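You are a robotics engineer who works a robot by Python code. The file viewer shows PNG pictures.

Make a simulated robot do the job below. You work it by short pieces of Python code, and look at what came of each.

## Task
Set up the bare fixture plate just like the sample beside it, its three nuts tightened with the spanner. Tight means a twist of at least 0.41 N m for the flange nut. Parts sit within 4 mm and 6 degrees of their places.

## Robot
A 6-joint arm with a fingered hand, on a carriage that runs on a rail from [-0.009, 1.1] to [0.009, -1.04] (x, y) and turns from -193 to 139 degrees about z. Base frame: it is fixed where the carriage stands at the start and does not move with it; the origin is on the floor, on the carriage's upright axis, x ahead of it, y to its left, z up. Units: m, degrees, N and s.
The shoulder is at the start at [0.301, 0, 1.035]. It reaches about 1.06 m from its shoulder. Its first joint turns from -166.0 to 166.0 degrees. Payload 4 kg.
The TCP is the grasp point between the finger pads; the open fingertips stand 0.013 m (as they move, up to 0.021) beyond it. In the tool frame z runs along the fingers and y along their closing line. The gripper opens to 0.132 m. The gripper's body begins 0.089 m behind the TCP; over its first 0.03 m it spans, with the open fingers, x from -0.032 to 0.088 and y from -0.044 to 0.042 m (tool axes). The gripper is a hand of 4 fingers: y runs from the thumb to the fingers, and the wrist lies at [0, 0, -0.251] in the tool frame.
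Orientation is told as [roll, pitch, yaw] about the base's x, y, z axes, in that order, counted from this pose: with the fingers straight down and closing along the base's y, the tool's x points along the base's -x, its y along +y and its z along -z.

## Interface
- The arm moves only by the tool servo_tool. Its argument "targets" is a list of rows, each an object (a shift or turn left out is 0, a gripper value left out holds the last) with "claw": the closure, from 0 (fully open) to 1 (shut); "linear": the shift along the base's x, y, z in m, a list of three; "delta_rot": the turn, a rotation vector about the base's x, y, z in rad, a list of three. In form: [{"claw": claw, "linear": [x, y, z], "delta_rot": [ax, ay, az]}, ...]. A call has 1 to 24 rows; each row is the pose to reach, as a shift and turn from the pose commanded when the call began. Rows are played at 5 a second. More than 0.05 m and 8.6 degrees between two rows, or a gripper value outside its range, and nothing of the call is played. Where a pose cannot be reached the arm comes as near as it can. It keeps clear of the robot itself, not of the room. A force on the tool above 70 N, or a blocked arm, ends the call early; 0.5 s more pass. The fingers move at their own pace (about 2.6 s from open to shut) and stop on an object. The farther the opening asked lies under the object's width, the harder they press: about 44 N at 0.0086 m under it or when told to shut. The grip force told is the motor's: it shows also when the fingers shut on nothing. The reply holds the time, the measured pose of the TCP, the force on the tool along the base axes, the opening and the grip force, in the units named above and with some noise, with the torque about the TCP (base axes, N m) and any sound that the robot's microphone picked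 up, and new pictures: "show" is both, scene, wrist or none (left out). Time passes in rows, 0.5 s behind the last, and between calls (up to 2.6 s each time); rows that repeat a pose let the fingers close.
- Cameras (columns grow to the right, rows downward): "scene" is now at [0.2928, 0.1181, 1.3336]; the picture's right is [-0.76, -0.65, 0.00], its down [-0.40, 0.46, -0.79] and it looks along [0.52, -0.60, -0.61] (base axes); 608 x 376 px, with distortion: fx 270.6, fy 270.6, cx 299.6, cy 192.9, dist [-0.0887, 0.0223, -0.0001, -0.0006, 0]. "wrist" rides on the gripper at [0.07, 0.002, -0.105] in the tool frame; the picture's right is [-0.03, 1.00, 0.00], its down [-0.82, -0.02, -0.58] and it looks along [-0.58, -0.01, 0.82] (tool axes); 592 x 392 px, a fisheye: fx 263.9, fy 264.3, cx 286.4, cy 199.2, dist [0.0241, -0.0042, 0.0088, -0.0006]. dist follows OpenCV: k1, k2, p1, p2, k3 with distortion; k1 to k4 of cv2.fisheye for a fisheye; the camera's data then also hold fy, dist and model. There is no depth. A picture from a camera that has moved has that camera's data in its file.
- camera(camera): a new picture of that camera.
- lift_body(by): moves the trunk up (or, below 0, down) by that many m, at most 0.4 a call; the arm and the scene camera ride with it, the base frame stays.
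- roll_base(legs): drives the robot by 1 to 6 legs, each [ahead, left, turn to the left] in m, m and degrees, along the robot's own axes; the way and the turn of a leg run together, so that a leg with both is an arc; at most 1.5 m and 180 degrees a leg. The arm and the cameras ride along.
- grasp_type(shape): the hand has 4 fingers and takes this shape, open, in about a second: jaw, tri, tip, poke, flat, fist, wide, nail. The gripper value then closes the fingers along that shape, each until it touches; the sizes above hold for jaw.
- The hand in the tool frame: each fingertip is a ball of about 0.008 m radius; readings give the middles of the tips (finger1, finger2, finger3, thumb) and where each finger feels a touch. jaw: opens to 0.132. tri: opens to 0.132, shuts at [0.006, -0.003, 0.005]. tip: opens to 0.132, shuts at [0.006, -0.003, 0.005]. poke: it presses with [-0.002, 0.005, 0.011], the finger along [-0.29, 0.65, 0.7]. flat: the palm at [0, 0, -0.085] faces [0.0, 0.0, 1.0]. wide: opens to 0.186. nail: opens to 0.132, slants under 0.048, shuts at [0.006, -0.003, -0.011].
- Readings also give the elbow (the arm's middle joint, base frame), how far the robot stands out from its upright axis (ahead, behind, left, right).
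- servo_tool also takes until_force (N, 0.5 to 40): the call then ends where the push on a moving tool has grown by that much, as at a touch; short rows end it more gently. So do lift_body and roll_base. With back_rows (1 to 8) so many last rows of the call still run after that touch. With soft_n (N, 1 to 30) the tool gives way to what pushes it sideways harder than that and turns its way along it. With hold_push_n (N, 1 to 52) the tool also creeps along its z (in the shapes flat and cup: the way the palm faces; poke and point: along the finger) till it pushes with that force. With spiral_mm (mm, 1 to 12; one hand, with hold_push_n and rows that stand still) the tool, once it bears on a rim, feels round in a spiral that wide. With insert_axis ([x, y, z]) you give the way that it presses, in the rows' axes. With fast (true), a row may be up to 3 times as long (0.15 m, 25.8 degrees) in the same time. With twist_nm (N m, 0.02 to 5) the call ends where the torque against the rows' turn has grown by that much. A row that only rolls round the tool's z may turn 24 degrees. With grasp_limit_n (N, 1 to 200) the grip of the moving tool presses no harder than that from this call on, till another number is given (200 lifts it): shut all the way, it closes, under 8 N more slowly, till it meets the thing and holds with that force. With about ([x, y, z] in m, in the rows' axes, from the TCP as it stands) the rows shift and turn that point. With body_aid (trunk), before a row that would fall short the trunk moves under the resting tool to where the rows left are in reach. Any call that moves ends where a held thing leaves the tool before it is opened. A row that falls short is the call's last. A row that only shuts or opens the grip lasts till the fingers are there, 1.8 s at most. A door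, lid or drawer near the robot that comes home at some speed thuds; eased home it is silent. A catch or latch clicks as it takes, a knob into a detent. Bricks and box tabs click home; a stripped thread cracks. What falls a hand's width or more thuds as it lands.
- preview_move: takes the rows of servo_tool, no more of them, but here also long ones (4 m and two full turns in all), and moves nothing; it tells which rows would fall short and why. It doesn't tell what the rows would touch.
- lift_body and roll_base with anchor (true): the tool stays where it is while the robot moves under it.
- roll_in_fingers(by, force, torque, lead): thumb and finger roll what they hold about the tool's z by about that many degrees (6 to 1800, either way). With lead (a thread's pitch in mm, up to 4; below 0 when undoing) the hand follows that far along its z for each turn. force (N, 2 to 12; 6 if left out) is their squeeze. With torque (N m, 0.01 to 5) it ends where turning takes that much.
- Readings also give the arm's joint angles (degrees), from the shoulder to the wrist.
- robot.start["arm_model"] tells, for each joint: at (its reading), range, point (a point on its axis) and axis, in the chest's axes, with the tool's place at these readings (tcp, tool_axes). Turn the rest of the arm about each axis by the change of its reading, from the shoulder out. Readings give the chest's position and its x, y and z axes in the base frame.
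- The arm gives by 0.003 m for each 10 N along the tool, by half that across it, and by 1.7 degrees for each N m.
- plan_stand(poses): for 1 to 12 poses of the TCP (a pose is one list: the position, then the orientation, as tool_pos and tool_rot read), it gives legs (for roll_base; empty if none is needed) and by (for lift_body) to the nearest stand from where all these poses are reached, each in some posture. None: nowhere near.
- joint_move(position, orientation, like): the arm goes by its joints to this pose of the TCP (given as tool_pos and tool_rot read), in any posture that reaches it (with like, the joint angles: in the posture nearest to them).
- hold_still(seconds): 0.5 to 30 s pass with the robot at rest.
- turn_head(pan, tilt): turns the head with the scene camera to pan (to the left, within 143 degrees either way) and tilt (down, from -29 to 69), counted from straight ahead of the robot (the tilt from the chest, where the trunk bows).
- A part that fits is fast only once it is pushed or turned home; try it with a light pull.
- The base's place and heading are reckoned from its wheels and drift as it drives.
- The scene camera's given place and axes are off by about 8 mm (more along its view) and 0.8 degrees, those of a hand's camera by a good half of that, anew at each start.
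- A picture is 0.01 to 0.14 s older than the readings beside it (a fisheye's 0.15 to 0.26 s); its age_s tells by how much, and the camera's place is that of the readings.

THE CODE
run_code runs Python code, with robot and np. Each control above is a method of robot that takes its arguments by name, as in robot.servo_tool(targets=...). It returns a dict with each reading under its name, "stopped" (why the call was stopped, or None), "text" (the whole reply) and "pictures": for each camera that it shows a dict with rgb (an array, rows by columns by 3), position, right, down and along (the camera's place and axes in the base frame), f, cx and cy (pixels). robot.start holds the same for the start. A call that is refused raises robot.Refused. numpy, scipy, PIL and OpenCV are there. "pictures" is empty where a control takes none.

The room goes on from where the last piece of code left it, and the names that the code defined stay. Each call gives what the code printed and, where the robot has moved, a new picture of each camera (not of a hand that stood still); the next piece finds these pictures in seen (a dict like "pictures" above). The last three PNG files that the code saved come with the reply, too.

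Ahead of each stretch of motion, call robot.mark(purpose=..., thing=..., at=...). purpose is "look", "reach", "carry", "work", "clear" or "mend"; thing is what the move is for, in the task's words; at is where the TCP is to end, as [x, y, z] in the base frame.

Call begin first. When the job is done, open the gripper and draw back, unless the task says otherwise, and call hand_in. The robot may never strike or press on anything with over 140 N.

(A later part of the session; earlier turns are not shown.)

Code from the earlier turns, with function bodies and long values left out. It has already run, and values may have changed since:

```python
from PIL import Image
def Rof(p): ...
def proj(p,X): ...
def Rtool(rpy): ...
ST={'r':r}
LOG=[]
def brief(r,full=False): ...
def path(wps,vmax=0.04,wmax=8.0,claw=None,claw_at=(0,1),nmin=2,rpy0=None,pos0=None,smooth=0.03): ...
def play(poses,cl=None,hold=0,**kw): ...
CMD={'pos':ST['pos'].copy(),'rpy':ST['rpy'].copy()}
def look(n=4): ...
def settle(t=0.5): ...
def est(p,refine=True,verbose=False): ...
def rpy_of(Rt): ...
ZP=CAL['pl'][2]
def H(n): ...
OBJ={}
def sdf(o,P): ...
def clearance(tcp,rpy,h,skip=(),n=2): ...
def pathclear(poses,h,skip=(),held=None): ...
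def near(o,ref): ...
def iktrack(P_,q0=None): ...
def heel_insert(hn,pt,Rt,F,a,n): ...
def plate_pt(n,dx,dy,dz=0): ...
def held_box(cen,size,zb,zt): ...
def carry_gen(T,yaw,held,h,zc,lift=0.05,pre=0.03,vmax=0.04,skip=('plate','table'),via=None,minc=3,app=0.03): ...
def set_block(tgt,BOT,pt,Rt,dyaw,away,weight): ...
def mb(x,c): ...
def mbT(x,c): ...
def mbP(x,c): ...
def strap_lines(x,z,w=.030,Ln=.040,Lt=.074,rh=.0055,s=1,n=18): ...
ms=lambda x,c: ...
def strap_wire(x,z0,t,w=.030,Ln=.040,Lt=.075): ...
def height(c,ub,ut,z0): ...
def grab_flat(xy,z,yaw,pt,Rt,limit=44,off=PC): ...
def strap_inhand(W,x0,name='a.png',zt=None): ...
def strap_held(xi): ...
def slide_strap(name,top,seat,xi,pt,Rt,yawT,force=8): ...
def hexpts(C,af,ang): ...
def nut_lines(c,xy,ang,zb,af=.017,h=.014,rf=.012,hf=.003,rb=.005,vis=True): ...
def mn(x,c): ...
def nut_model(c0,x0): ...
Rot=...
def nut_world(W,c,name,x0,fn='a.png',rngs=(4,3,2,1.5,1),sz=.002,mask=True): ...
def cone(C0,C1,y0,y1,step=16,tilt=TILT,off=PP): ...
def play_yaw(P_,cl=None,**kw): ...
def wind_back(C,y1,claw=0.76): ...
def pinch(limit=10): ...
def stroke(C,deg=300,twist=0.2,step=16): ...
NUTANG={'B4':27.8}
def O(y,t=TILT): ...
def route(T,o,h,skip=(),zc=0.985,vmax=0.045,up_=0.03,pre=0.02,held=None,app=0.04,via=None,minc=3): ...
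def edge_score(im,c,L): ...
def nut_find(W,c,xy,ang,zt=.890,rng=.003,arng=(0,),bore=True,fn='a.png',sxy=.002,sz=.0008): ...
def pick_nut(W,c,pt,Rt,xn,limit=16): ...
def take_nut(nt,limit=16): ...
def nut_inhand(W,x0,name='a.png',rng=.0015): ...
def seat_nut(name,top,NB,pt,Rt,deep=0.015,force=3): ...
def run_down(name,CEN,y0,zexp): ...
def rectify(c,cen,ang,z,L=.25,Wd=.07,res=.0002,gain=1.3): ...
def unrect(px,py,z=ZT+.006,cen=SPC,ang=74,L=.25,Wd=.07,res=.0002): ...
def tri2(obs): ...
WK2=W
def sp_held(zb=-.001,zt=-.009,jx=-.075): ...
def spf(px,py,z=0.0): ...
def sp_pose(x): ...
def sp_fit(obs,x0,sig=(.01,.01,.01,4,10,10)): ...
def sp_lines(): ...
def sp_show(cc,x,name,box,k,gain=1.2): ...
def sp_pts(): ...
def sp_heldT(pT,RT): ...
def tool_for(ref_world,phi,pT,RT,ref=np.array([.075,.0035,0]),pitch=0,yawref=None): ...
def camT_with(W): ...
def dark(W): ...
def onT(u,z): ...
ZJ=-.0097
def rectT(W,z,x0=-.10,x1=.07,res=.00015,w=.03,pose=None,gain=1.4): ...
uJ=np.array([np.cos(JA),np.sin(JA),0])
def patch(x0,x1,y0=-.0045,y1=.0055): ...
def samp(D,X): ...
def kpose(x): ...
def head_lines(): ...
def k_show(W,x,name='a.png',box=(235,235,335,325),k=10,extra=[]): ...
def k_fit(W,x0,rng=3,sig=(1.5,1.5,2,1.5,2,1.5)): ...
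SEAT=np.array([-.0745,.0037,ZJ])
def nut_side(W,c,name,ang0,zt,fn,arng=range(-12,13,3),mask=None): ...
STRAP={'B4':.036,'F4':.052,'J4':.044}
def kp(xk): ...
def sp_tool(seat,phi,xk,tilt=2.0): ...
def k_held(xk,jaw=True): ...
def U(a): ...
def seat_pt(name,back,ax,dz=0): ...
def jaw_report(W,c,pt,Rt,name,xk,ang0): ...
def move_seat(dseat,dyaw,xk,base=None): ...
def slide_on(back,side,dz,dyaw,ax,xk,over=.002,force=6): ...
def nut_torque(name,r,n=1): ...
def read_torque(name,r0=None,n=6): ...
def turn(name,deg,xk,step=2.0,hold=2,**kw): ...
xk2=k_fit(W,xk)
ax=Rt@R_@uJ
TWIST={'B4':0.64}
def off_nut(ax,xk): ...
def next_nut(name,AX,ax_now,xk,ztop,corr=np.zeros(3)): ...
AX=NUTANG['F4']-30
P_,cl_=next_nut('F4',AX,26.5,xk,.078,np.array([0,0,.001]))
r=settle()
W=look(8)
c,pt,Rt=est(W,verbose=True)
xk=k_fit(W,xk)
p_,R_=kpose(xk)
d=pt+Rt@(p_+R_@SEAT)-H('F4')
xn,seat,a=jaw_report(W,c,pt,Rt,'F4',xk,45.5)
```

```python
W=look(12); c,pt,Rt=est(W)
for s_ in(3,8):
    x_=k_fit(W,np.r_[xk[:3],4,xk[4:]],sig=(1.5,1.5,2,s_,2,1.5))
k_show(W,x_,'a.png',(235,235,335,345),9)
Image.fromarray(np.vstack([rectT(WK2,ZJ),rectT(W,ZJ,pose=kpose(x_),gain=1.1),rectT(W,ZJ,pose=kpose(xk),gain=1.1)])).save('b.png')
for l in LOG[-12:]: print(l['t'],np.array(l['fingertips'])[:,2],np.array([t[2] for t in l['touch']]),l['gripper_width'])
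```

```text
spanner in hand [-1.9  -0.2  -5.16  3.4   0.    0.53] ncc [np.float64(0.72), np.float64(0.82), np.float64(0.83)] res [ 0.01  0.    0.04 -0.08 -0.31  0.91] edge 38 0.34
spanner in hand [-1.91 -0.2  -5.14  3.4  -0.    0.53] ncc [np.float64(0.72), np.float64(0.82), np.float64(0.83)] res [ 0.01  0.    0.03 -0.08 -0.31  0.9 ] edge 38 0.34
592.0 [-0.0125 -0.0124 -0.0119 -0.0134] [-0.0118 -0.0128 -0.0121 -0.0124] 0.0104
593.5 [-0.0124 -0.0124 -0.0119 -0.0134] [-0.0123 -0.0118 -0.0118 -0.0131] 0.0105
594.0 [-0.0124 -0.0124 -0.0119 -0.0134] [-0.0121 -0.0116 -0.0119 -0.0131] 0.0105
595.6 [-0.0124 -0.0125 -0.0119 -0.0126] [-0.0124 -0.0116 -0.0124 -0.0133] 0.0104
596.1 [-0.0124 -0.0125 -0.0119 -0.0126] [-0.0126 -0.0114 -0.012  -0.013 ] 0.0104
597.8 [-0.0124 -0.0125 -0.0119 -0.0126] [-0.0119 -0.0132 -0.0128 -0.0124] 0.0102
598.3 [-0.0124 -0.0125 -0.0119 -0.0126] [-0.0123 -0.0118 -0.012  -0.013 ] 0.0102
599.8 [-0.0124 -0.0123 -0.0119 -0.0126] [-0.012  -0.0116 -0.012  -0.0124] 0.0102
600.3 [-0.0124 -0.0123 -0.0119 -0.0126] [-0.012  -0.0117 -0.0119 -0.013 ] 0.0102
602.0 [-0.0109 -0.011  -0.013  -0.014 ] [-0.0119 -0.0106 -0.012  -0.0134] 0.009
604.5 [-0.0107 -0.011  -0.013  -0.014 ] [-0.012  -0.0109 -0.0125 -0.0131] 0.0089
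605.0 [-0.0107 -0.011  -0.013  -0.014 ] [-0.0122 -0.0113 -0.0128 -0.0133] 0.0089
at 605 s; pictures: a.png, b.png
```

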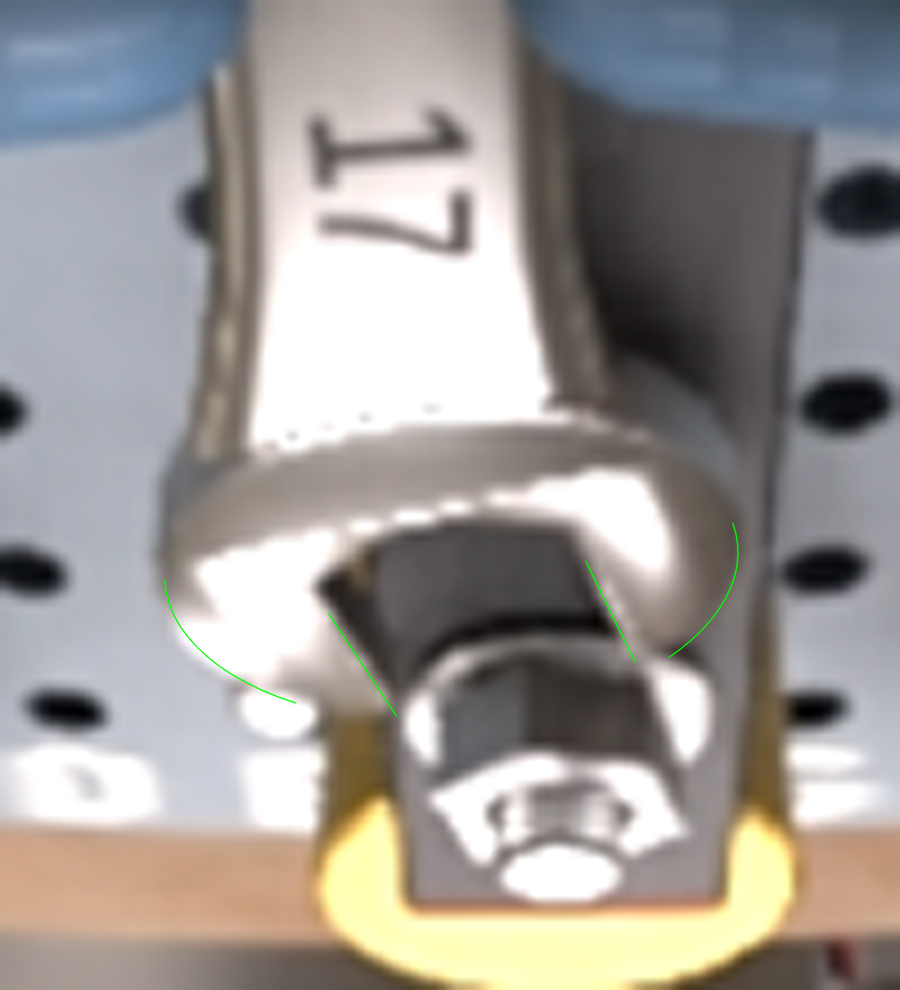

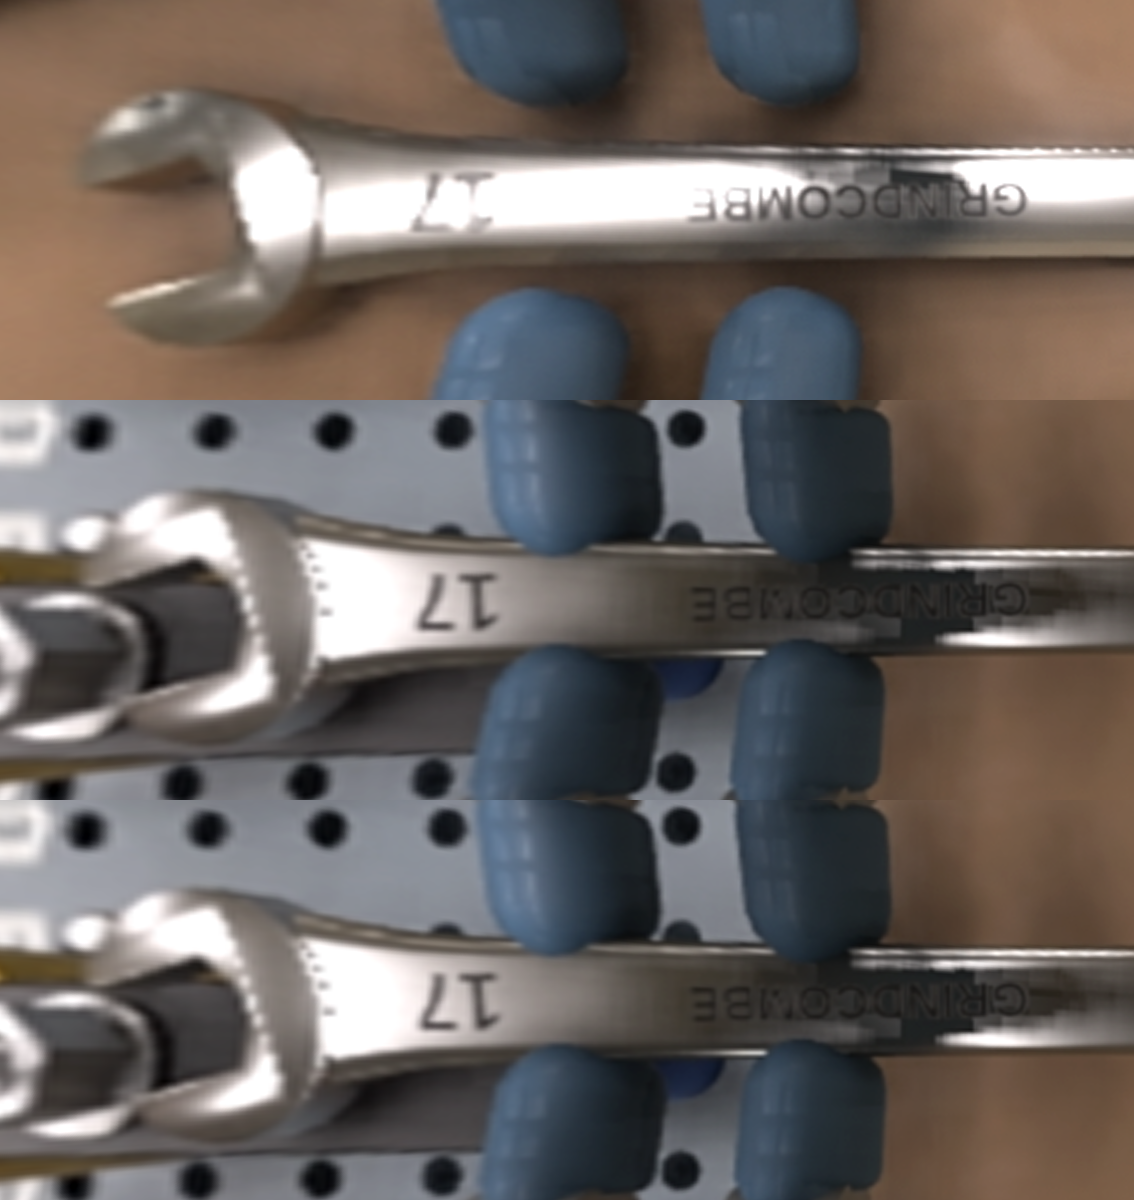

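```python
def slide_on2(name,AX,xk,pt,Rt,nut_xy,top=.0131,over=.0015,force=6):
    p_,R_=kpose(xk); off=p_+R_@SEAT; seat=pt+Rt@off
    cm=CMD['pos']+Rtool(CMD['rpy'])@off-seat; do=CMD['rpy']-near(rpy_of(Rt),CMD['rpy']); do[:2]*=.5
    back=(seat[:2]-nut_xy)@U(AX)[:2]; P_=[]
    for b in [back,back-.002]+list(np.arange(back-.0045,-over,-.0022))+[-over,-over]:
        s_=np.r_[nut_xy,ZP+STRAP[name]+top]+U(AX)*b; _,o=sp_tool(s_,AX-15.5,xk); o=o+do
        P_.append(np.r_[s_+cm-Rtool(o)@off,o])
    P_=np.array(P_); print(np.round(P_[0]-np.r_[CMD['pos'],CMD['rpy']],4))
    r=play(P_,None,0,until_force=force); brief(r)
    if r['stopped']: CMD['rpy']=P_[-1][3:].copy()
    return r
def seat_check(name,AX,xk):
    r=settle(); brief(r,1); print('twist %.2f'%nut_torque(name,r))
    W=look(8); c,pt,Rt=est(W,verbose=True)
    xk=k_fit(W,xk,sig=(1.5,1.5,2,3,2,1.5)); p_,R_=kpose(xk); d=pt+Rt@(p_+R_@SEAT)-H(name); ax=Rt@R_@uJ; a=np.degrees(np.arctan2(ax[1],ax[0]))
    print('axis %.1f back %.1f side %.1f top over strap %.1f'%(a,d@U(AX)*1000,d@U(AX+90)*1000,(d[2]-STRAP[name])*1000))
    k_show(W,xk,'a.png',(235,255,335,345),10,extra=[proj(c,hexpts(H(name)+[0,0,STRAP[name]+.012],.017,a-30))]); return xk
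xk=x_.copy(); xk[4]=-0.2
xn,seat,a=jaw_report(W,c,pt,Rt,'F4',xk,45.5)
AX=15.1
robot.mark(purpose='work',thing='spanner',at=list(sp_tool(seat_pt('F4',0,AX),AX-15.5,xk)[0]))
r=slide_on2('F4',AX,xk,pt,Rt,(xn[:2]+H('F4')[:2])/2)
xk=seat_check('F4',AX,xk)
```

```text
edge fit n 71 med res 0.26
F4 off [0.4979 0.008 ] ang 44.73495540800143 top 64.14237494041797
jaw axis 14.8 nut axis 14.7 | back 27.5 side -1.13 seat top over strap 11.6
[-0.0004  0.0004  0.0009  4.4009 -0.2057  0.2298]
t 608.0 | stopped stopped in row 12: the force on the tool changed by as much as was asked; the commanded pose now lies on the row's line, as far along as the tool got | tool_pos [0.8191, -0.1138, 0.9372] | tool_rot [3.5, 1.8, -179.8] | ft_force [-0.1, -2.3, -1.5] | wrist_torque [0.04, 0.03, 0.2] | gripper_width 0.0082 | finger_force 40.3
    {'touch': [[0.018, 0.0083, -0.0126], [-0.0192, 0.0085, -0.0129], [-0.019, -0.0106, -0.0123], [0.0208, -0.0088, -0.0134]], "joints allow a turn about the tool's z of": [40.0, -290.0], 'stopped in row 12': "the force on the tool changed by as much as was asked; the commanded pose now lies on the row's line, as far along as the tool got"}
t 608.5 | stopped None | tool_pos [0.8191, -0.1139, 0.9373] | tool_rot [3.6, 1.7, -179.7] | ft_force [-0.8, -2.1, -0.3] | wrist_torque [0.01, 0.06, 0.2] | gripper_width 0.0062 | finger_force 40.1
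    {'mean force': [0.14, -2.65, -0.5], 'touch': [[0.0179, 0.0092, -0.0124], [-0.0195, 0.0095, -0.0117], [-0.0196, -0.0092, -0.0122], [0.0197, -0.009, -0.0137]]}
    tips [[0.0187, 0.0135, -0.0118], [-0.0177, 0.0131, -0.0122], [-0.0179, -0.0143, -0.0118], [0.02, -0.0135, -0.0137]] q [-30.9, 32.3, 0.0, 92.9, -4.8, 55.2, 123.3]
twist -0.02
viewcam n 4 e [ 0.45 -0.11  0.12  0.45  0.97 -0.44] rms 0.04
spanner in hand [-1.62 -0.48 -5.61  3.18  0.18  0.1 ] ncc [np.float64(0.64), np.float64(0.72), np.float64(0.83)] res [-0.04  0.    0.37 -0.09 -0.24  0.59] edge 37 0.43
axis 15.7 back 7.0 side -0.3 top over strap 13.1
at 608 s; pictures: scene, wrist, b.png, a.png
```

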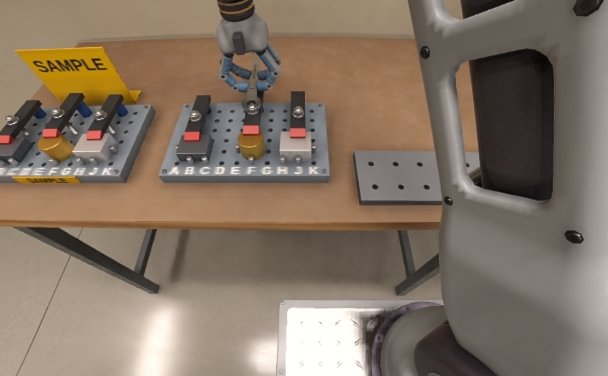

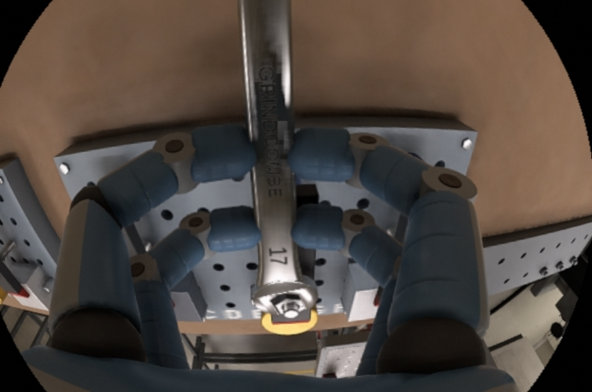

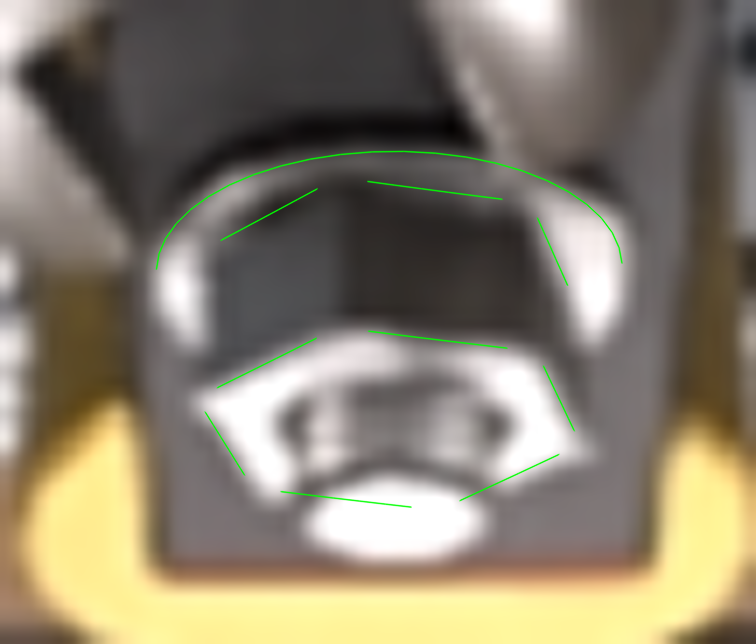

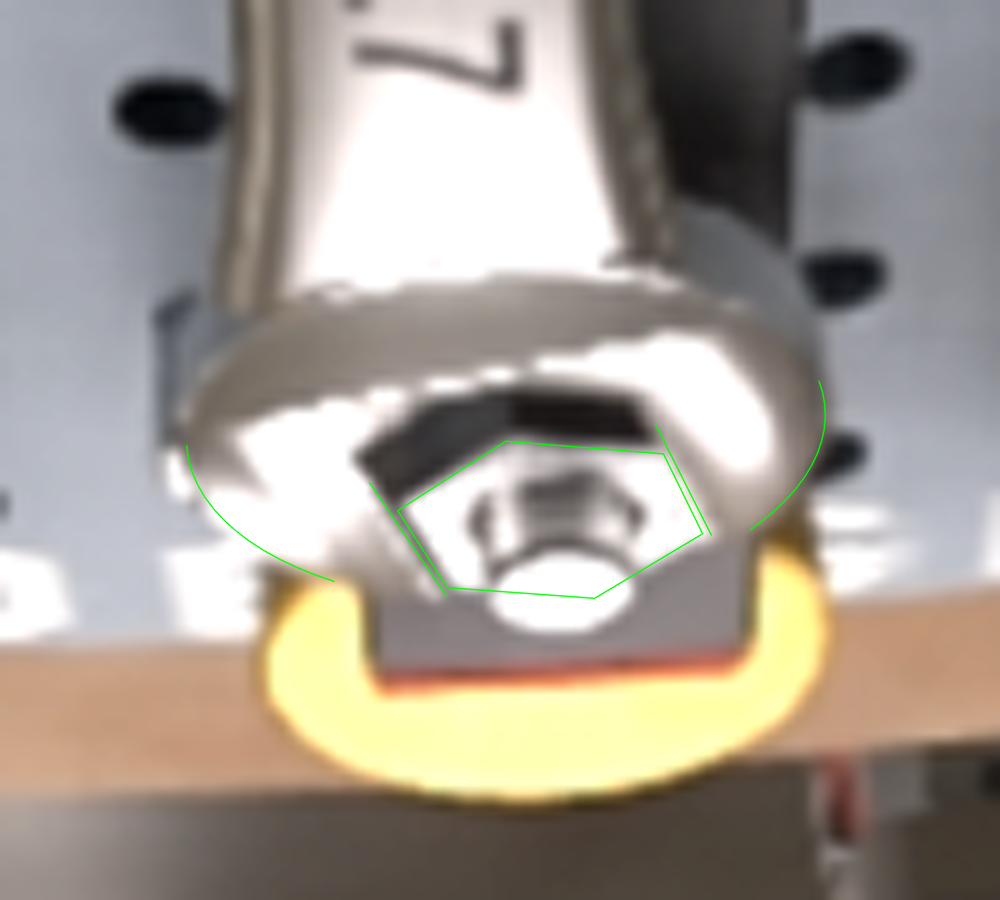

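```python
P_=np.array([move_seat(-U(AX+90)*.0008-U(AX)*b,0,xk) for b in(0.0005,.002,.004,.0055,.007,.0082,.0082)])
r=play(P_,None,0,until_force=10); brief(r)
if r['stopped']: CMD['rpy']=P_[-1][3:].copy()
xk=seat_check('F4',AX,xk)
```

```text
t 610.4 | stopped None | tool_pos [0.812, -0.1175, 0.9371] | tool_rot [3.4, 1.8, -179.9] | ft_force [3.2, -1.1, -1.5] | wrist_torque [0.07, 0.07, 0.0] | gripper_width 0.008 | finger_force 39.8
    {'touch': [[0.0182, 0.0079, -0.0124], [-0.0191, 0.0097, -0.0113], [-0.0189, -0.01, -0.0118], [0.0199, -0.0109, -0.0144]], "joints allow a turn about the tool's z of": [40.0, -290.0]}
t 610.9 | stopped None | tool_pos [0.8119, -0.1176, 0.9369] | tool_rot [3.4, 1.8, -179.9] | ft_force [3.3, -1.8, -2.0] | wrist_torque [0.07, 0.05, 0.09] | gripper_width 0.0059 | finger_force 40.0
    {'mean force': [3.51, -2.0, -1.05], 'touch': [[0.0175, 0.0082, -0.013], [-0.0199, 0.009, -0.0122], [-0.0187, -0.0108, -0.0121], [0.0197, -0.0089, -0.0133]]}
    tips [[0.0185, 0.0133, -0.0125], [-0.0177, 0.0131, -0.0122], [-0.0182, -0.0156, -0.0122], [0.0209, -0.0143, -0.0143]] q [-31.0, 31.4, 0.0, 94.5, -4.7, 54.5, 123.7]
twist -0.07
viewcam n 6 e [-0.13 -0.04 -0.37 -1.45 -0.28  0.93] rms 0.105
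spanner in hand [-1.75 -1.08 -5.46 -0.33  0.27  0.17] ncc [np.float64(0.74), np.float64(0.79), np.float64(0.83)] res [-0.    0.02  0.07 -0.11 -0.57  0.55] edge 35 0.23
axis 15.4 back -0.5 side 0.3 top over strap 12.9
at 611 s; pictures: scene, wrist, a.png
```

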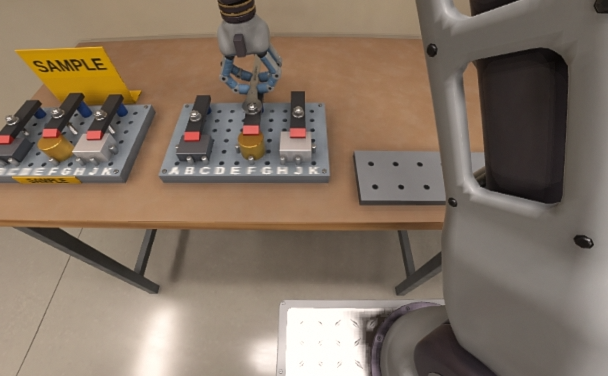

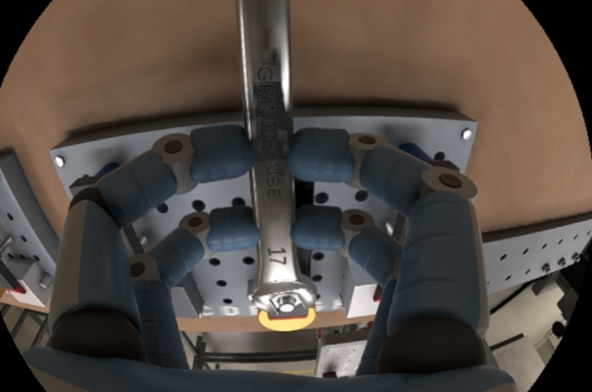

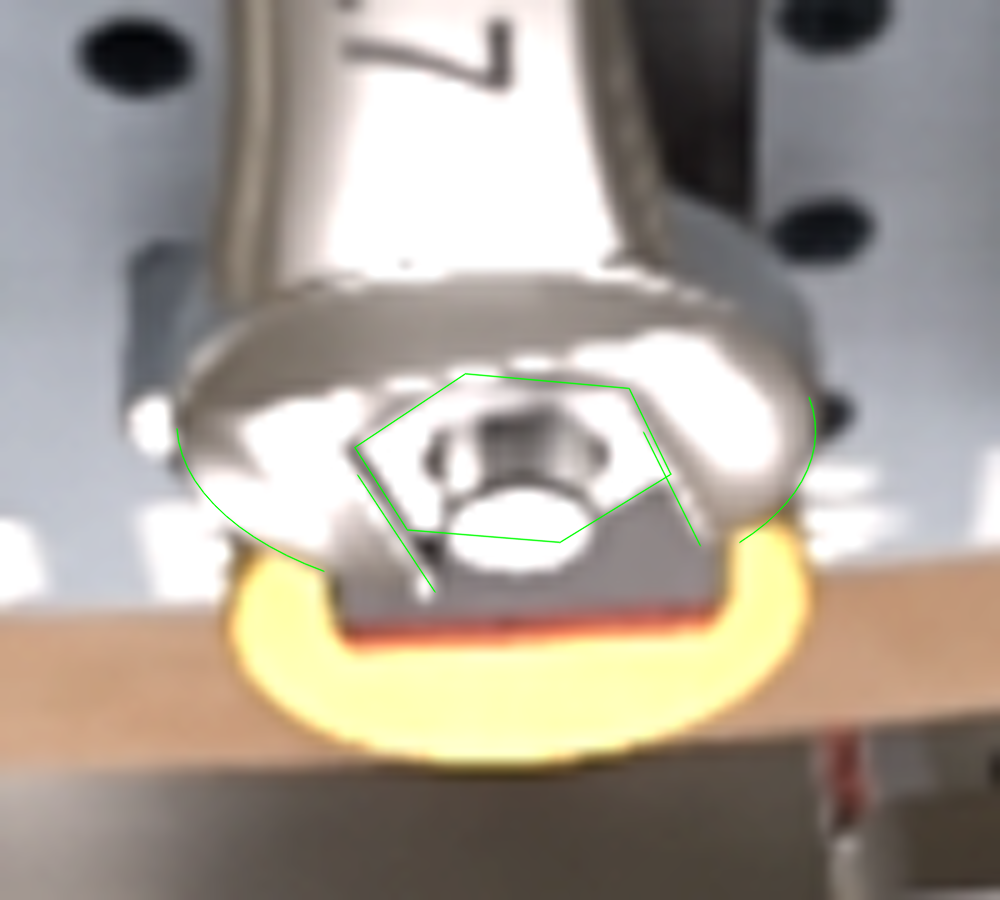

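```python
r=turn('F4',24,xk,step=2.0,hold=3,twist_nm=0.6,grasp_limit_n=30)
xk=seat_check('F4',AX-24,xk)
```

```text
t 614.4 | stopped None | tool_pos [0.8074, -0.1465, 0.9379] | tool_rot [3.8, 1.6, 156.3] | ft_force [4.3, 4.4, -3.2] | wrist_torque [0.06, 0.03, 0.22] | gripper_width 0.0348 | finger_force 29.8
    {'mean force': [4.15, 4.69, -3.0], 'touch': [[0.0177, 0.0071, -0.0134], [-0.0198, 0.0083, -0.0125], [-0.0175, -0.0097, -0.0123], [0.0199, -0.0105, -0.0148]], "joints allow a turn about the tool's z of": [20.0, -310.0]}
twist on nut 0.67 
t 614.9 | stopped None | tool_pos [0.8073, -0.1465, 0.9378] | tool_rot [3.8, 1.6, 156.3] | ft_force [4.0, 4.0, -2.4] | wrist_torque [0.09, 0.05, 0.25] | gripper_width 0.0348 | finger_force 30.2
    {'mean force': [4.36, 4.01, -3.84], 'touch': [[0.0176, 0.0069, -0.0127], [-0.019, 0.0097, -0.0117], [-0.0181, -0.0101, -0.0129], [0.0202, -0.0105, -0.0143]]}
    tips [[0.0181, 0.0113, -0.013], [-0.0177, 0.0131, -0.0122], [-0.0182, -0.0156, -0.0122], [0.0197, -0.0147, -0.0134]] q [-28.5, 30.1, 0.0, 96.8, -4.2, 55.1, 144.7]
twist 0.65
viewcam n 4 e [ 0.3  -0.56 -0.03  0.59  1.13  0.86] rms 0.044
spanner in hand [-1.69 -1.61 -5.45  4.12 -0.01 -1.8 ] ncc [np.float64(0.55), np.float64(0.84), np.float64(0.7)] res [-0.06 -0.02  0.01 -0.07 -0.01  0.57] edge 36 0.3
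axis -6.5 back -0.5 side -0.5 top over strap 13.1
at 615 s; pictures: scene, wrist, a.png
```

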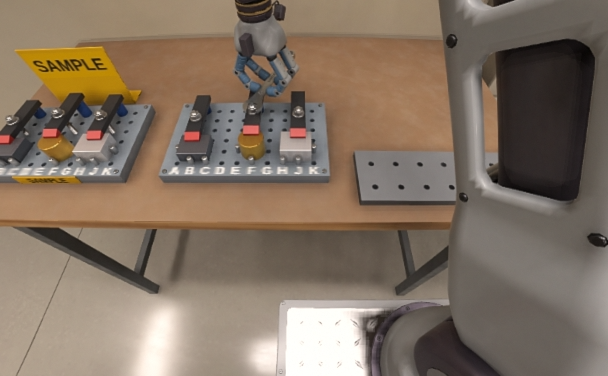

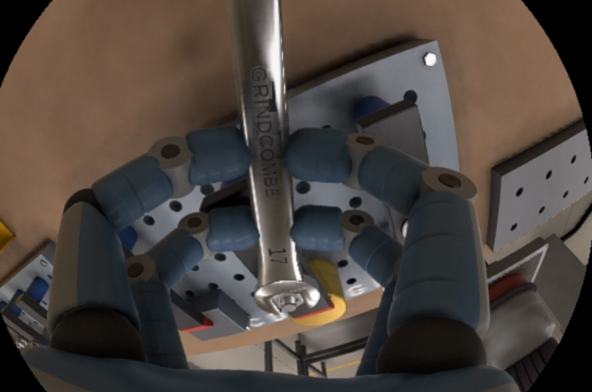

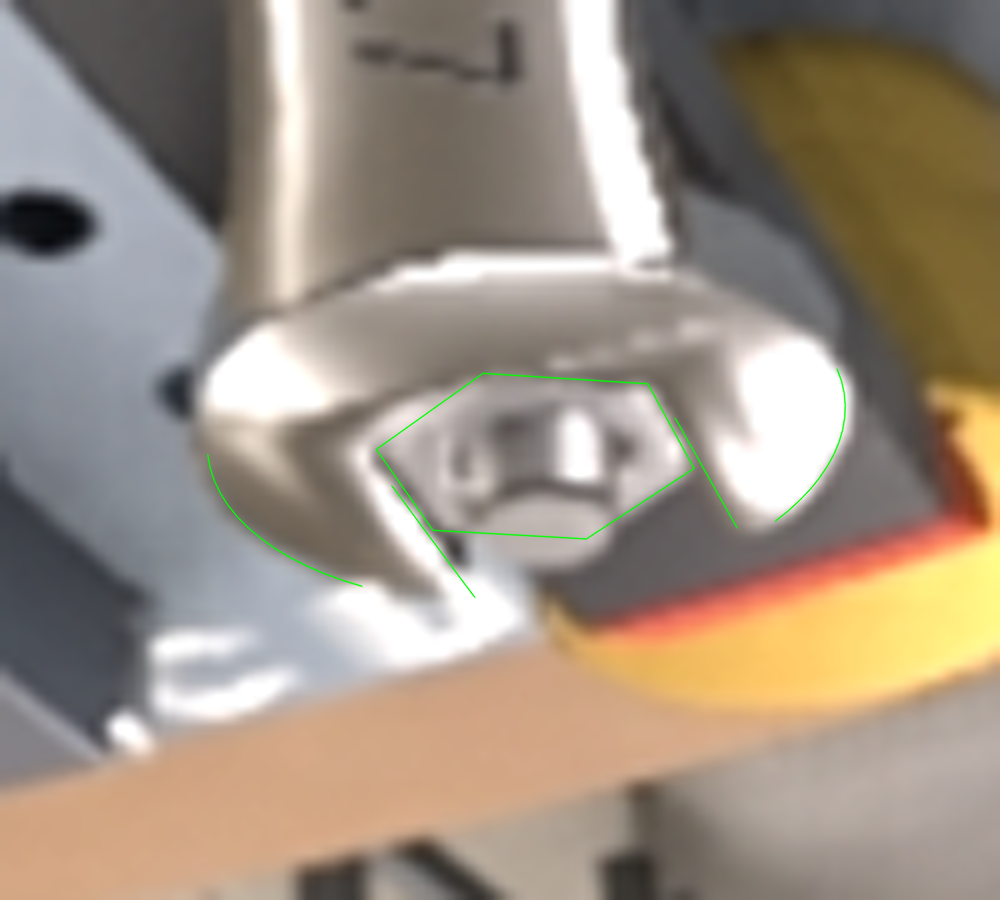

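```python
import inspect
TWIST['F4']=0.66
xk_u=xk.copy(); xk_u[5]=-0.3
AX=9.0
P_,cl_=next_nut('J4',AX,-6.5,xk_u,.078,corr=np.array([0,0,.001]))
p_,R_=kpose(xk_u); off=p_+R_@SEAT
for q in P_:
    s=q[:3]+Rtool(q[3:])@off
    print(np.round(q,4), 'seat',np.round(s-[0,0,ZP],4))
print(H('F4'),H('J4'))
print([k for k in OBJ])
```

```text
12 [(4.2, 'held-studF4'), (5.2, 'held-nutJ4'), (5.5, 'held-nutJ4')] [[-29.  30.  97.  -5.  55. 144.]
 [-26.  31.  93.  -5.  58. 136.]]
[   0.8061   -0.1462    0.9372    3.8936    1.9582 -202.4711] seat [ 0.7347 -0.1183  0.0652]
[   0.8078   -0.1444    0.9372    3.8936    1.9582 -200.9711] seat [ 0.7357 -0.1184  0.0652]
[   0.8098   -0.1446    0.9392    3.8936    1.9582 -200.9711] seat [ 0.7377 -0.1186  0.0672]
[   0.8128   -0.145     0.9442    3.8936    1.9582 -200.9711] seat [ 0.7407 -0.119   0.0722]
[   0.8176   -0.1457    0.9457    4.0647    1.8651 -201.0579] seat [ 0.7456 -0.1195  0.0738]
[   0.8277   -0.1486    0.9486    4.4086    1.678  -200.8898] seat [ 0.7557 -0.1226  0.077 ]
[   0.834    -0.164     0.9498    4.5149    1.6202 -197.6083] seat [ 0.7606 -0.1421  0.0783]
[   0.8377   -0.1806    0.95      4.5149    1.6202 -193.8866] seat [ 0.763  -0.1636  0.0785]
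[   0.8413   -0.1973    0.9503    4.5149    1.6202 -190.1648] seat [ 0.7657 -0.1851  0.0788]
[   0.8432   -0.2118    0.945     4.5149    1.6202 -186.9611] seat [ 0.767  -0.2039  0.0735]
[   0.8408   -0.2129    0.9343    4.5149    1.6202 -186.8153] seat [ 0.7647 -0.2051  0.0628]
[   0.8397   -0.213     0.9293    4.5149    1.6202 -186.8153] seat [ 0.7635 -0.2053  0.0578]
[ 0.7361 -0.1195  0.8845] [ 0.7368 -0.2095  0.8845]
['table', 'plate', 'rack', 'sample', 'sign', 'pillar', 'wall', 'studB4', 'studF4', 'studJ4', 'peg0', 'peg1', 'peg2', 'pinA2', 'pinB1', 'pinH1', 'pinC1', 'pinF1', 'pinE2', 'pinJ1', 'pinK2', 'heelF6', 'heelJ6', 'heelB6', 'dark', 'alu', 'brass', 'strapB4', 'strapF4', 'strapJ4', 'nutB4', 'nutF4', 'nutJ4']
at 615 s; pictures: none, as the robot has not moved
```

```python
axn=-6.5+2
E=[move_seat(0,1.5,xk_u),move_seat(U(axn)*.001,2.6,xk_u),move_seat(U(axn)*.004+[0,0,.0003],2.6,xk_u),move_seat(U(axn)*.009+[0,0,.0008],2.6,xk_u),move_seat(U(axn)*.016+[0,0,.0015],2.6,xk_u)]
s0=E[-1][:3]+Rtool(E[-1][3:])@off; ph0=E[-1][5]+180; phi=AX-15.5; corr=np.array([0,0,.001])
w=[sp_tool(np.r_[(s0+U(axn)*.014)[:2],ZP+.070],ph0,xk_u),sp_tool(np.r_[seat_pt('J4',.032,AX)[:2],ZP+.069]+corr,phi,xk_u),sp_tool(seat_pt('J4',.027,AX)+corr,phi,xk_u)]
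P2,_=path(w,vmax=0.02,wmax=7,smooth=0.01,pos0=E[-1][:3],rpy0=E[-1][3:]); P_=np.vstack([E,P2])
for i,q in enumerate(P_):
    s=q[:3]+Rtool(q[3:])@off
    Q=q[:3]+k_held(xk_u)[:,:3]@Rtool(q[3:]).T
    ch=sorted((round(float((sdf(o,Q)).min())*1000,1),k) for k,o in OBJ.items())[:2]
    print(np.round(q,4), 'seat',np.round(s-[0,0,ZP],4),clearance(q[:3],q[3:],.014,('table',)),ch)
print(iktrack(P_[::4]))
```

```text
[   0.8061   -0.1462    0.9372    3.8936    1.9582 -202.4711] seat [ 0.7347 -0.1183  0.0652] [(1.2, 'strapF4'), (13.2, 'heelF6')] [(5.1, 'nutF4'), (5.7, 'strapF4')]
[   0.8076   -0.1449    0.9372    3.8936    1.9582 -201.3711] seat [ 0.7357 -0.1184  0.0652] [(1.2, 'strapF4'), (13.2, 'heelF6')] [(4.2, 'nutF4'), (5.7, 'strapF4')]
[   0.8106   -0.1451    0.9375    3.8936    1.9582 -201.3711] seat [ 0.7387 -0.1186  0.0655] [(1.5, 'strapF4'), (13.5, 'heelF6')] [(1.9, 'nutF4'), (6.0, 'strapF4')]
[   0.8156   -0.1455    0.938     3.8936    1.9582 -201.3711] seat [ 0.7437 -0.119   0.066 ] [(2.0, 'strapF4'), (14.0, 'heelF6')] [(-1.3, 'nutF4'), (5.7, 'studF4')]
[   0.8226   -0.1461    0.9387    3.8936    1.9582 -201.3711] seat [ 0.7506 -0.1195  0.0667] [(2.7, 'strapF4'), (15.1, 'heelF6')] [(-2.7, 'nutF4'), (4.2, 'studF4')]
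[   0.8278   -0.1467    0.9398    4.13      1.8296 -201.491 ] seat [ 0.756 -0.12   0.068] [(5.1, 'strapF4'), (17.5, 'heelF6')] [(-0.5, 'nutF4'), (6.3, 'studF4')]
[   0.8364   -0.1528    0.9414    4.4913    1.6331 -200.4787] seat [ 0.7642 -0.1273  0.0699] [(11.3, 'strapF4'), (23.8, 'heelF6')] [(5.1, 'nutF4'), (10.4, 'strapF4')]
[   0.8392   -0.1704    0.9415    4.5149    1.6202 -196.458 ] seat [ 0.7654 -0.15    0.07  ] [(17.2, 'strapF4'), (20.9, 'strapJ4')] [(10.6, 'strapF4'), (13.5, 'nutF4')]
[   0.8415   -0.1881    0.9415    4.5149    1.6202 -192.3871] seat [ 0.7664 -0.173   0.07  ] [(17.6, 'strapJ4'), (23.9, 'strapF4')] [(19.5, 'strapJ4'), (19.8, 'nutJ4')]
[   0.8437   -0.2057    0.9413    4.5149    1.6202 -188.3194] seat [ 0.7677 -0.196   0.0698] [(18.6, 'strapJ4'), (30.7, 'heelJ6')] [(10.1, 'nutJ4'), (14.6, 'studJ4')]
[   0.8417   -0.2127    0.9342    4.5149    1.6202 -186.8153] seat [ 0.7655 -0.205   0.0627] [(11.6, 'strapJ4'), (24.4, 'heelJ6')] [(7.4, 'nutJ4'), (11.3, 'strapJ4')]
[   0.8397   -0.213     0.9293    4.5149    1.6202 -186.8153] seat [ 0.7635 -0.2053  0.0578] [(6.4, 'strapJ4'), (19.2, 'heelJ6')] [(5.7, 'nutJ4'), (6.3, 'strapJ4')]
[[-29.  30.  97.  -5.  55. 144.]
 [-28.  32.  94.  -5.  56. 142.]
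 [-23.  31.  94.  -6.  56. 129.]]
at 615 s; pictures: none, as the robot has not moved
```

```python
robot.mark(purpose='carry',thing='spanner to the third nut',at=[float(v) for v in P_[-1][:3]])
r=play(P_[:6],None,0,until_force=14); brief(r,1)
if not r['stopped']:
    r=play(P_[6:],None,1); brief(r,1)
    W=look(8); c,pt,Rt=est(W,verbose=True); xk=k_fit(W,xk_u,sig=(1.5,1.5,2,3,2,1.5)); xn,seat,a=jaw_report(W,c,pt,Rt,'J4',xk,39)
    print(xn,H('J4'))
```

```text
t 616.7 | stopped None | tool_pos [0.8264, -0.1473, 0.9418] | tool_rot [4.1, 1.8, 158.3] | ft_force [-0.5, 1.1, -1.7] | wrist_torque [-0.02, 0.04, -0.05] | gripper_width 0.0351 | finger_force 29.7
    {'touch': [[0.0177, 0.0066, -0.0125], [-0.0187, 0.008, -0.0129], [-0.0189, -0.0108, -0.0124], [0.0203, -0.0108, -0.0147]], "joints allow a turn about the tool's z of": [30.0, -310.0]}
    tips [[0.0181, 0.0113, -0.013], [-0.0173, 0.013, -0.0134], [-0.0182, -0.0156, -0.0122], [0.0197, -0.0147, -0.0134]] q [-27.7, 32.1, 0.0, 92.7, -4.7, 57.3, 141.9]
t 618.6 | stopped None | tool_pos [0.8384, -0.2131, 0.9299] | tool_rot [4.4, 1.3, 173.1] | ft_force [-0.8, -0.1, -1.0] | wrist_torque [0.02, -0.01, 0.0] | gripper_width 0.0344 | finger_force 30.1
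    {'touch': [[0.0182, 0.0066, -0.0131], [-0.0185, 0.0079, -0.013], [-0.018, -0.0113, -0.0115], [0.0195, -0.0116, -0.0131]], "joints allow a turn about the tool's z of": [50.0, -290.0]}
    tips [[0.0181, 0.0113, -0.013], [-0.0173, 0.013, -0.0134], [-0.0182, -0.0156, -0.0122], [0.0192, -0.0146, -0.0126]] q [-21.4, 30.5, 0.0, 97.4, -5.5, 53.2, 121.6]
Traceback (most recent call last):
  File "code193", line 5, in <module>
    W=look(8); c,pt,Rt=est(W,verbose=True); xk=k_fit(W,xk_u,sig=(1.5,1.5,2,3,2,1.5)); xn,seat,a=jaw_report(W,c,pt,Rt,'J4',xk,39)
                       ~~~^^^^^^^^^^^^^^^^
  File "code23", line 4, in est
    c=viewcam(p,verbose=verbose)[0] if refine else cw(p)
      ~~~~~~~^^^^^^^^^^^^^^^^^^^
  File "code63", line 23, in viewcam
    c=cw(p) if cam=='w' else cs(p); G=gridpts(CAL['pl']); d=finddots2(c) if cam=='w' else finddots(c,G,rad=0.0048,maxd=0.006)
      ~~^^^
  File "code12", line 2, in cw
    def cw(p): return corr(p,CAL['mw'])
                      ~~~~^^^^^^^^^^^^^
TypeError: 'numpy.ndarray' object is not callable
at 619 s; pictures: scene, wrist
```

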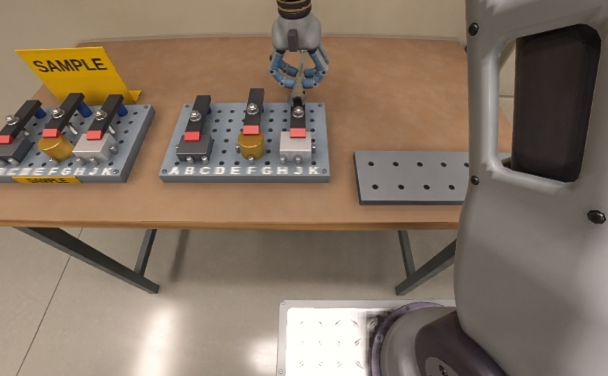

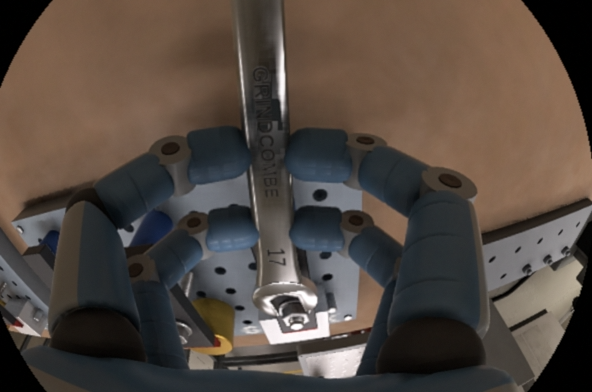

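```python
# also check for other names I may have overwritten
def corr(p,m,base=None):
    R=Rof(p); pos=np.array(p['position'])+R@m[:3]; R=R@Rot.from_rotvec(m[3:6]).as_matrix()
    if base is not None:
        Rb=Rot.from_rotvec([0,0,base[2]]).as_matrix(); pos=Rb@pos+np.array([base[0],base[1],0]); R=Rb@R
    o=dict(p); o['position']=pos; o['right'],o['down'],o['along']=R.T; return o
import types
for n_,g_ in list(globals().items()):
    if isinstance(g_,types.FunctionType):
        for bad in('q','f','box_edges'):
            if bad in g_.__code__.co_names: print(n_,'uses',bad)
W=look(8); c,pt,Rt=est(W,verbose=True); xk=k_fit(W,xk_u,sig=(1.5,1.5,2,3,2,1.5)); xn,seat,a=jaw_report(W,c,pt,Rt,'J4',xk,39)
print(xn,H('J4'),pt,rpy_of(Rt))
```

```text
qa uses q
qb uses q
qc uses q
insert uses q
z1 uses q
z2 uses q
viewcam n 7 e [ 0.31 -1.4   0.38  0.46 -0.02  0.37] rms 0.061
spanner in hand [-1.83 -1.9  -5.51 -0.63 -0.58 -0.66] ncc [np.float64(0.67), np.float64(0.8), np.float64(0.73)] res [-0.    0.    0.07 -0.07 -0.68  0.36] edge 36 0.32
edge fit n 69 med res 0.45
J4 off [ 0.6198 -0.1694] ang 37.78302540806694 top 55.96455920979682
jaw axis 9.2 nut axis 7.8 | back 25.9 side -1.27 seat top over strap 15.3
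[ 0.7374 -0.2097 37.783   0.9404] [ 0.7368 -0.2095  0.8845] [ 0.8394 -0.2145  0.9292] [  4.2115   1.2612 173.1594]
at 619 s; pictures: b.png, a.png
```

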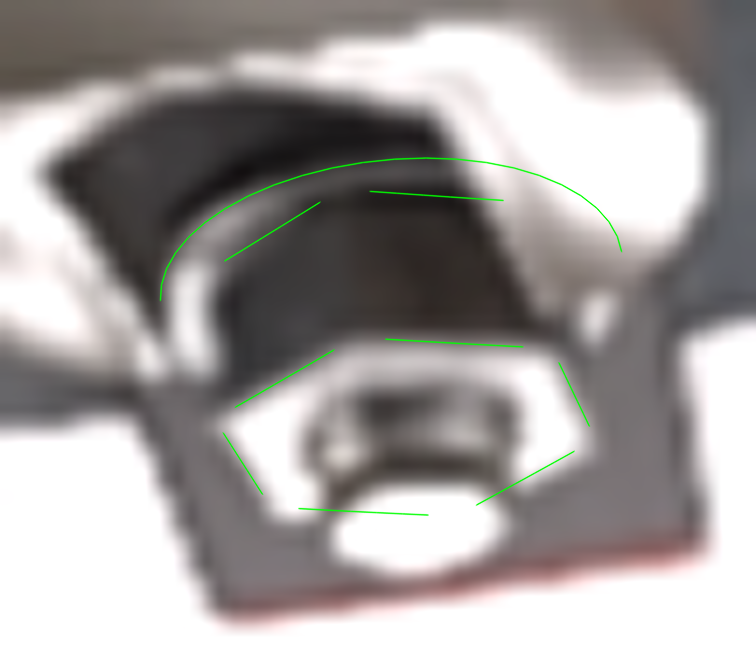

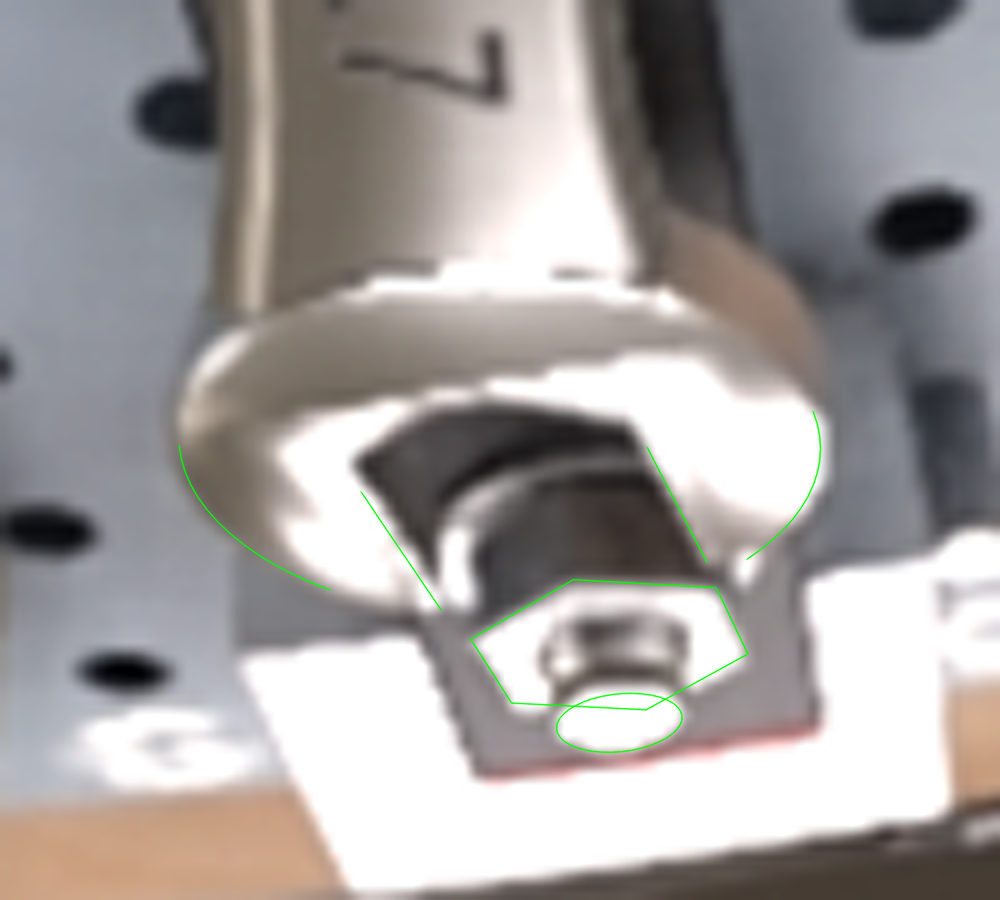

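```python
W2=look(10)
for x0 in ([-1.7,-1.6,-5.5,4,0,-.3],[-1.7,-1.8,-5.5,0,0,-.3],[-1.7,-1.8,-5.5,-3,0,-.3],[-1.7,-1.8,-5.5,2,-.5,-.5]):
    x_=k_fit(W2,np.array(x0,float),sig=(1.5,1.5,2,6,2,1.5))
    p_,R_=kpose(x_); print('  seat in tool',np.round((p_+R_@SEAT)*1000,2))
print(ST['r']['fingertips'],ST['r'].get('touch'))
```

```text
spanner in hand [-1.82 -1.9  -5.51 -0.71 -0.58 -0.65] ncc [np.float64(0.67), np.float64(0.8), np.float64(0.74)] res [-0.01  0.    0.08 -0.07 -0.66  0.35] edge 36 0.32
  seat in tool [-76.27   2.64 -16.02]
spanner in hand [-1.83 -1.9  -5.5  -0.9  -0.55 -0.66] ncc [np.float64(0.67), np.float64(0.8), np.float64(0.74)] res [-0.01  0.    0.1  -0.07 -0.66  0.32] edge 35 0.3
  seat in tool [-76.27   2.64 -15.98]
spanner in hand [-1.81 -1.89 -5.5  -1.39 -0.44 -0.65] ncc [np.float64(0.67), np.float64(0.8), np.float64(0.74)] res [-0.01  0.    0.1  -0.06 -0.63  0.22] edge 34 0.32
  seat in tool [-76.26   2.63 -15.87]
spanner in hand [-1.82 -1.9  -5.52 -0.72 -0.58 -0.65] ncc [np.float64(0.67), np.float64(0.8), np.float64(0.74)] res [-0.01  0.    0.09 -0.07 -0.68  0.36] edge 36 0.3
  seat in tool [-76.26   2.64 -16.02]
[[0.0181, 0.0113, -0.013], [-0.0173, 0.013, -0.0134], [-0.0182, -0.0156, -0.0122], [0.0192, -0.0146, -0.0126]] [[0.0182, 0.0066, -0.0131], [-0.0185, 0.0079, -0.013], [-0.018, -0.0113, -0.0115], [0.0195, -0.0116, -0.0131]]
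at 619 s; pictures: none, as the robot has not moved
```

```python
xk=np.array([-1.82,-1.9,-5.51,0.2,-0.55,-0.65]); AX=8.3
nut_xy=(xn[:2]+H('J4')[:2])/2
Tq,oq=sp_tool(np.r_[nut_xy,ZP+STRAP['J4']+.0131],AX-15.5,xk); print(Tq,oq,clearance(Tq,oq,.014,('table',)))
robot.mark(purpose='work',thing='spanner onto the third nut',at=[float(v) for v in Tq])
r=slide_on2('J4',AX,xk,pt,Rt,nut_xy,force=9)
xk=seat_check('J4',AX,xk)
```

```text
[ 0.8136 -0.2176  0.9284] [   0.5765    2.1533 -187.8497] [(1.2, 'strapJ4'), (13.2, 'heelJ6')]
[ 0.      0.0007 -0.001  -3.7867  0.7126 -1.0091]
t 620.9 | stopped stopped in row 9: the force on the tool changed by as much as was asked; the commanded pose now lies on the row's line, as far along as the tool got | tool_pos [0.8287, -0.2137, 0.9287] | tool_rot [0.7, 2.0, 172.3] | ft_force [-0.5, 0.9, -1.4] | wrist_torque [-0.02, 0.01, -0.01] | gripper_width 0.0346 | finger_force 30.4
    {'touch': [[0.0177, 0.0066, -0.013], [-0.0189, 0.0083, -0.013], [-0.0193, -0.0107, -0.0119], [0.0196, -0.0105, -0.014]], "joints allow a turn about the tool's z of": [50.0, -290.0], 'stopped in row 9': "the force on the tool changed by as much as was asked; the commanded pose now lies on the row's line, as far along as the tool got"}
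t 621.4 | stopped None | tool_pos [0.8287, -0.2138, 0.9287] | tool_rot [0.7, 2.0, 172.2] | ft_force [-0.9, 0.1, -1.6] | wrist_torque [0.01, 0.03, 0.0] | gripper_width 0.0343 | finger_force 30.0
    {'mean force': [0.3, 0.19, -1.24], 'touch': [[0.018, 0.0071, -0.0127], [-0.0192, 0.0076, -0.0131], [-0.0192, -0.0113, -0.0123], [0.02, -0.0099, -0.0129]]}
    tips [[0.0181, 0.0113, -0.013], [-0.0173, 0.013, -0.0134], [-0.0182, -0.0156, -0.0122], [0.0196, -0.0156, -0.0127]] q [-20.4, 28.3, 0.0, 101.3, -2.1, 48.9, 119.5]
twist 0.02
viewcam n 6 e [ 1.58 -1.06 -0.82  0.05  0.49 -0.79] rms 0.076
spanner in hand [-1.73 -1.82 -5.85 -0.67 -0.19 -0.55] ncc [np.float64(0.29), np.float64(0.78), np.float64(0.76)] res [-0.   -0.03  0.06 -0.07 -0.73  0.36] edge 37 0.41
axis 8.3 back 16.8 side 0.2 top over strap 12.7
at 621 s; pictures: scene, wrist, a.png
```

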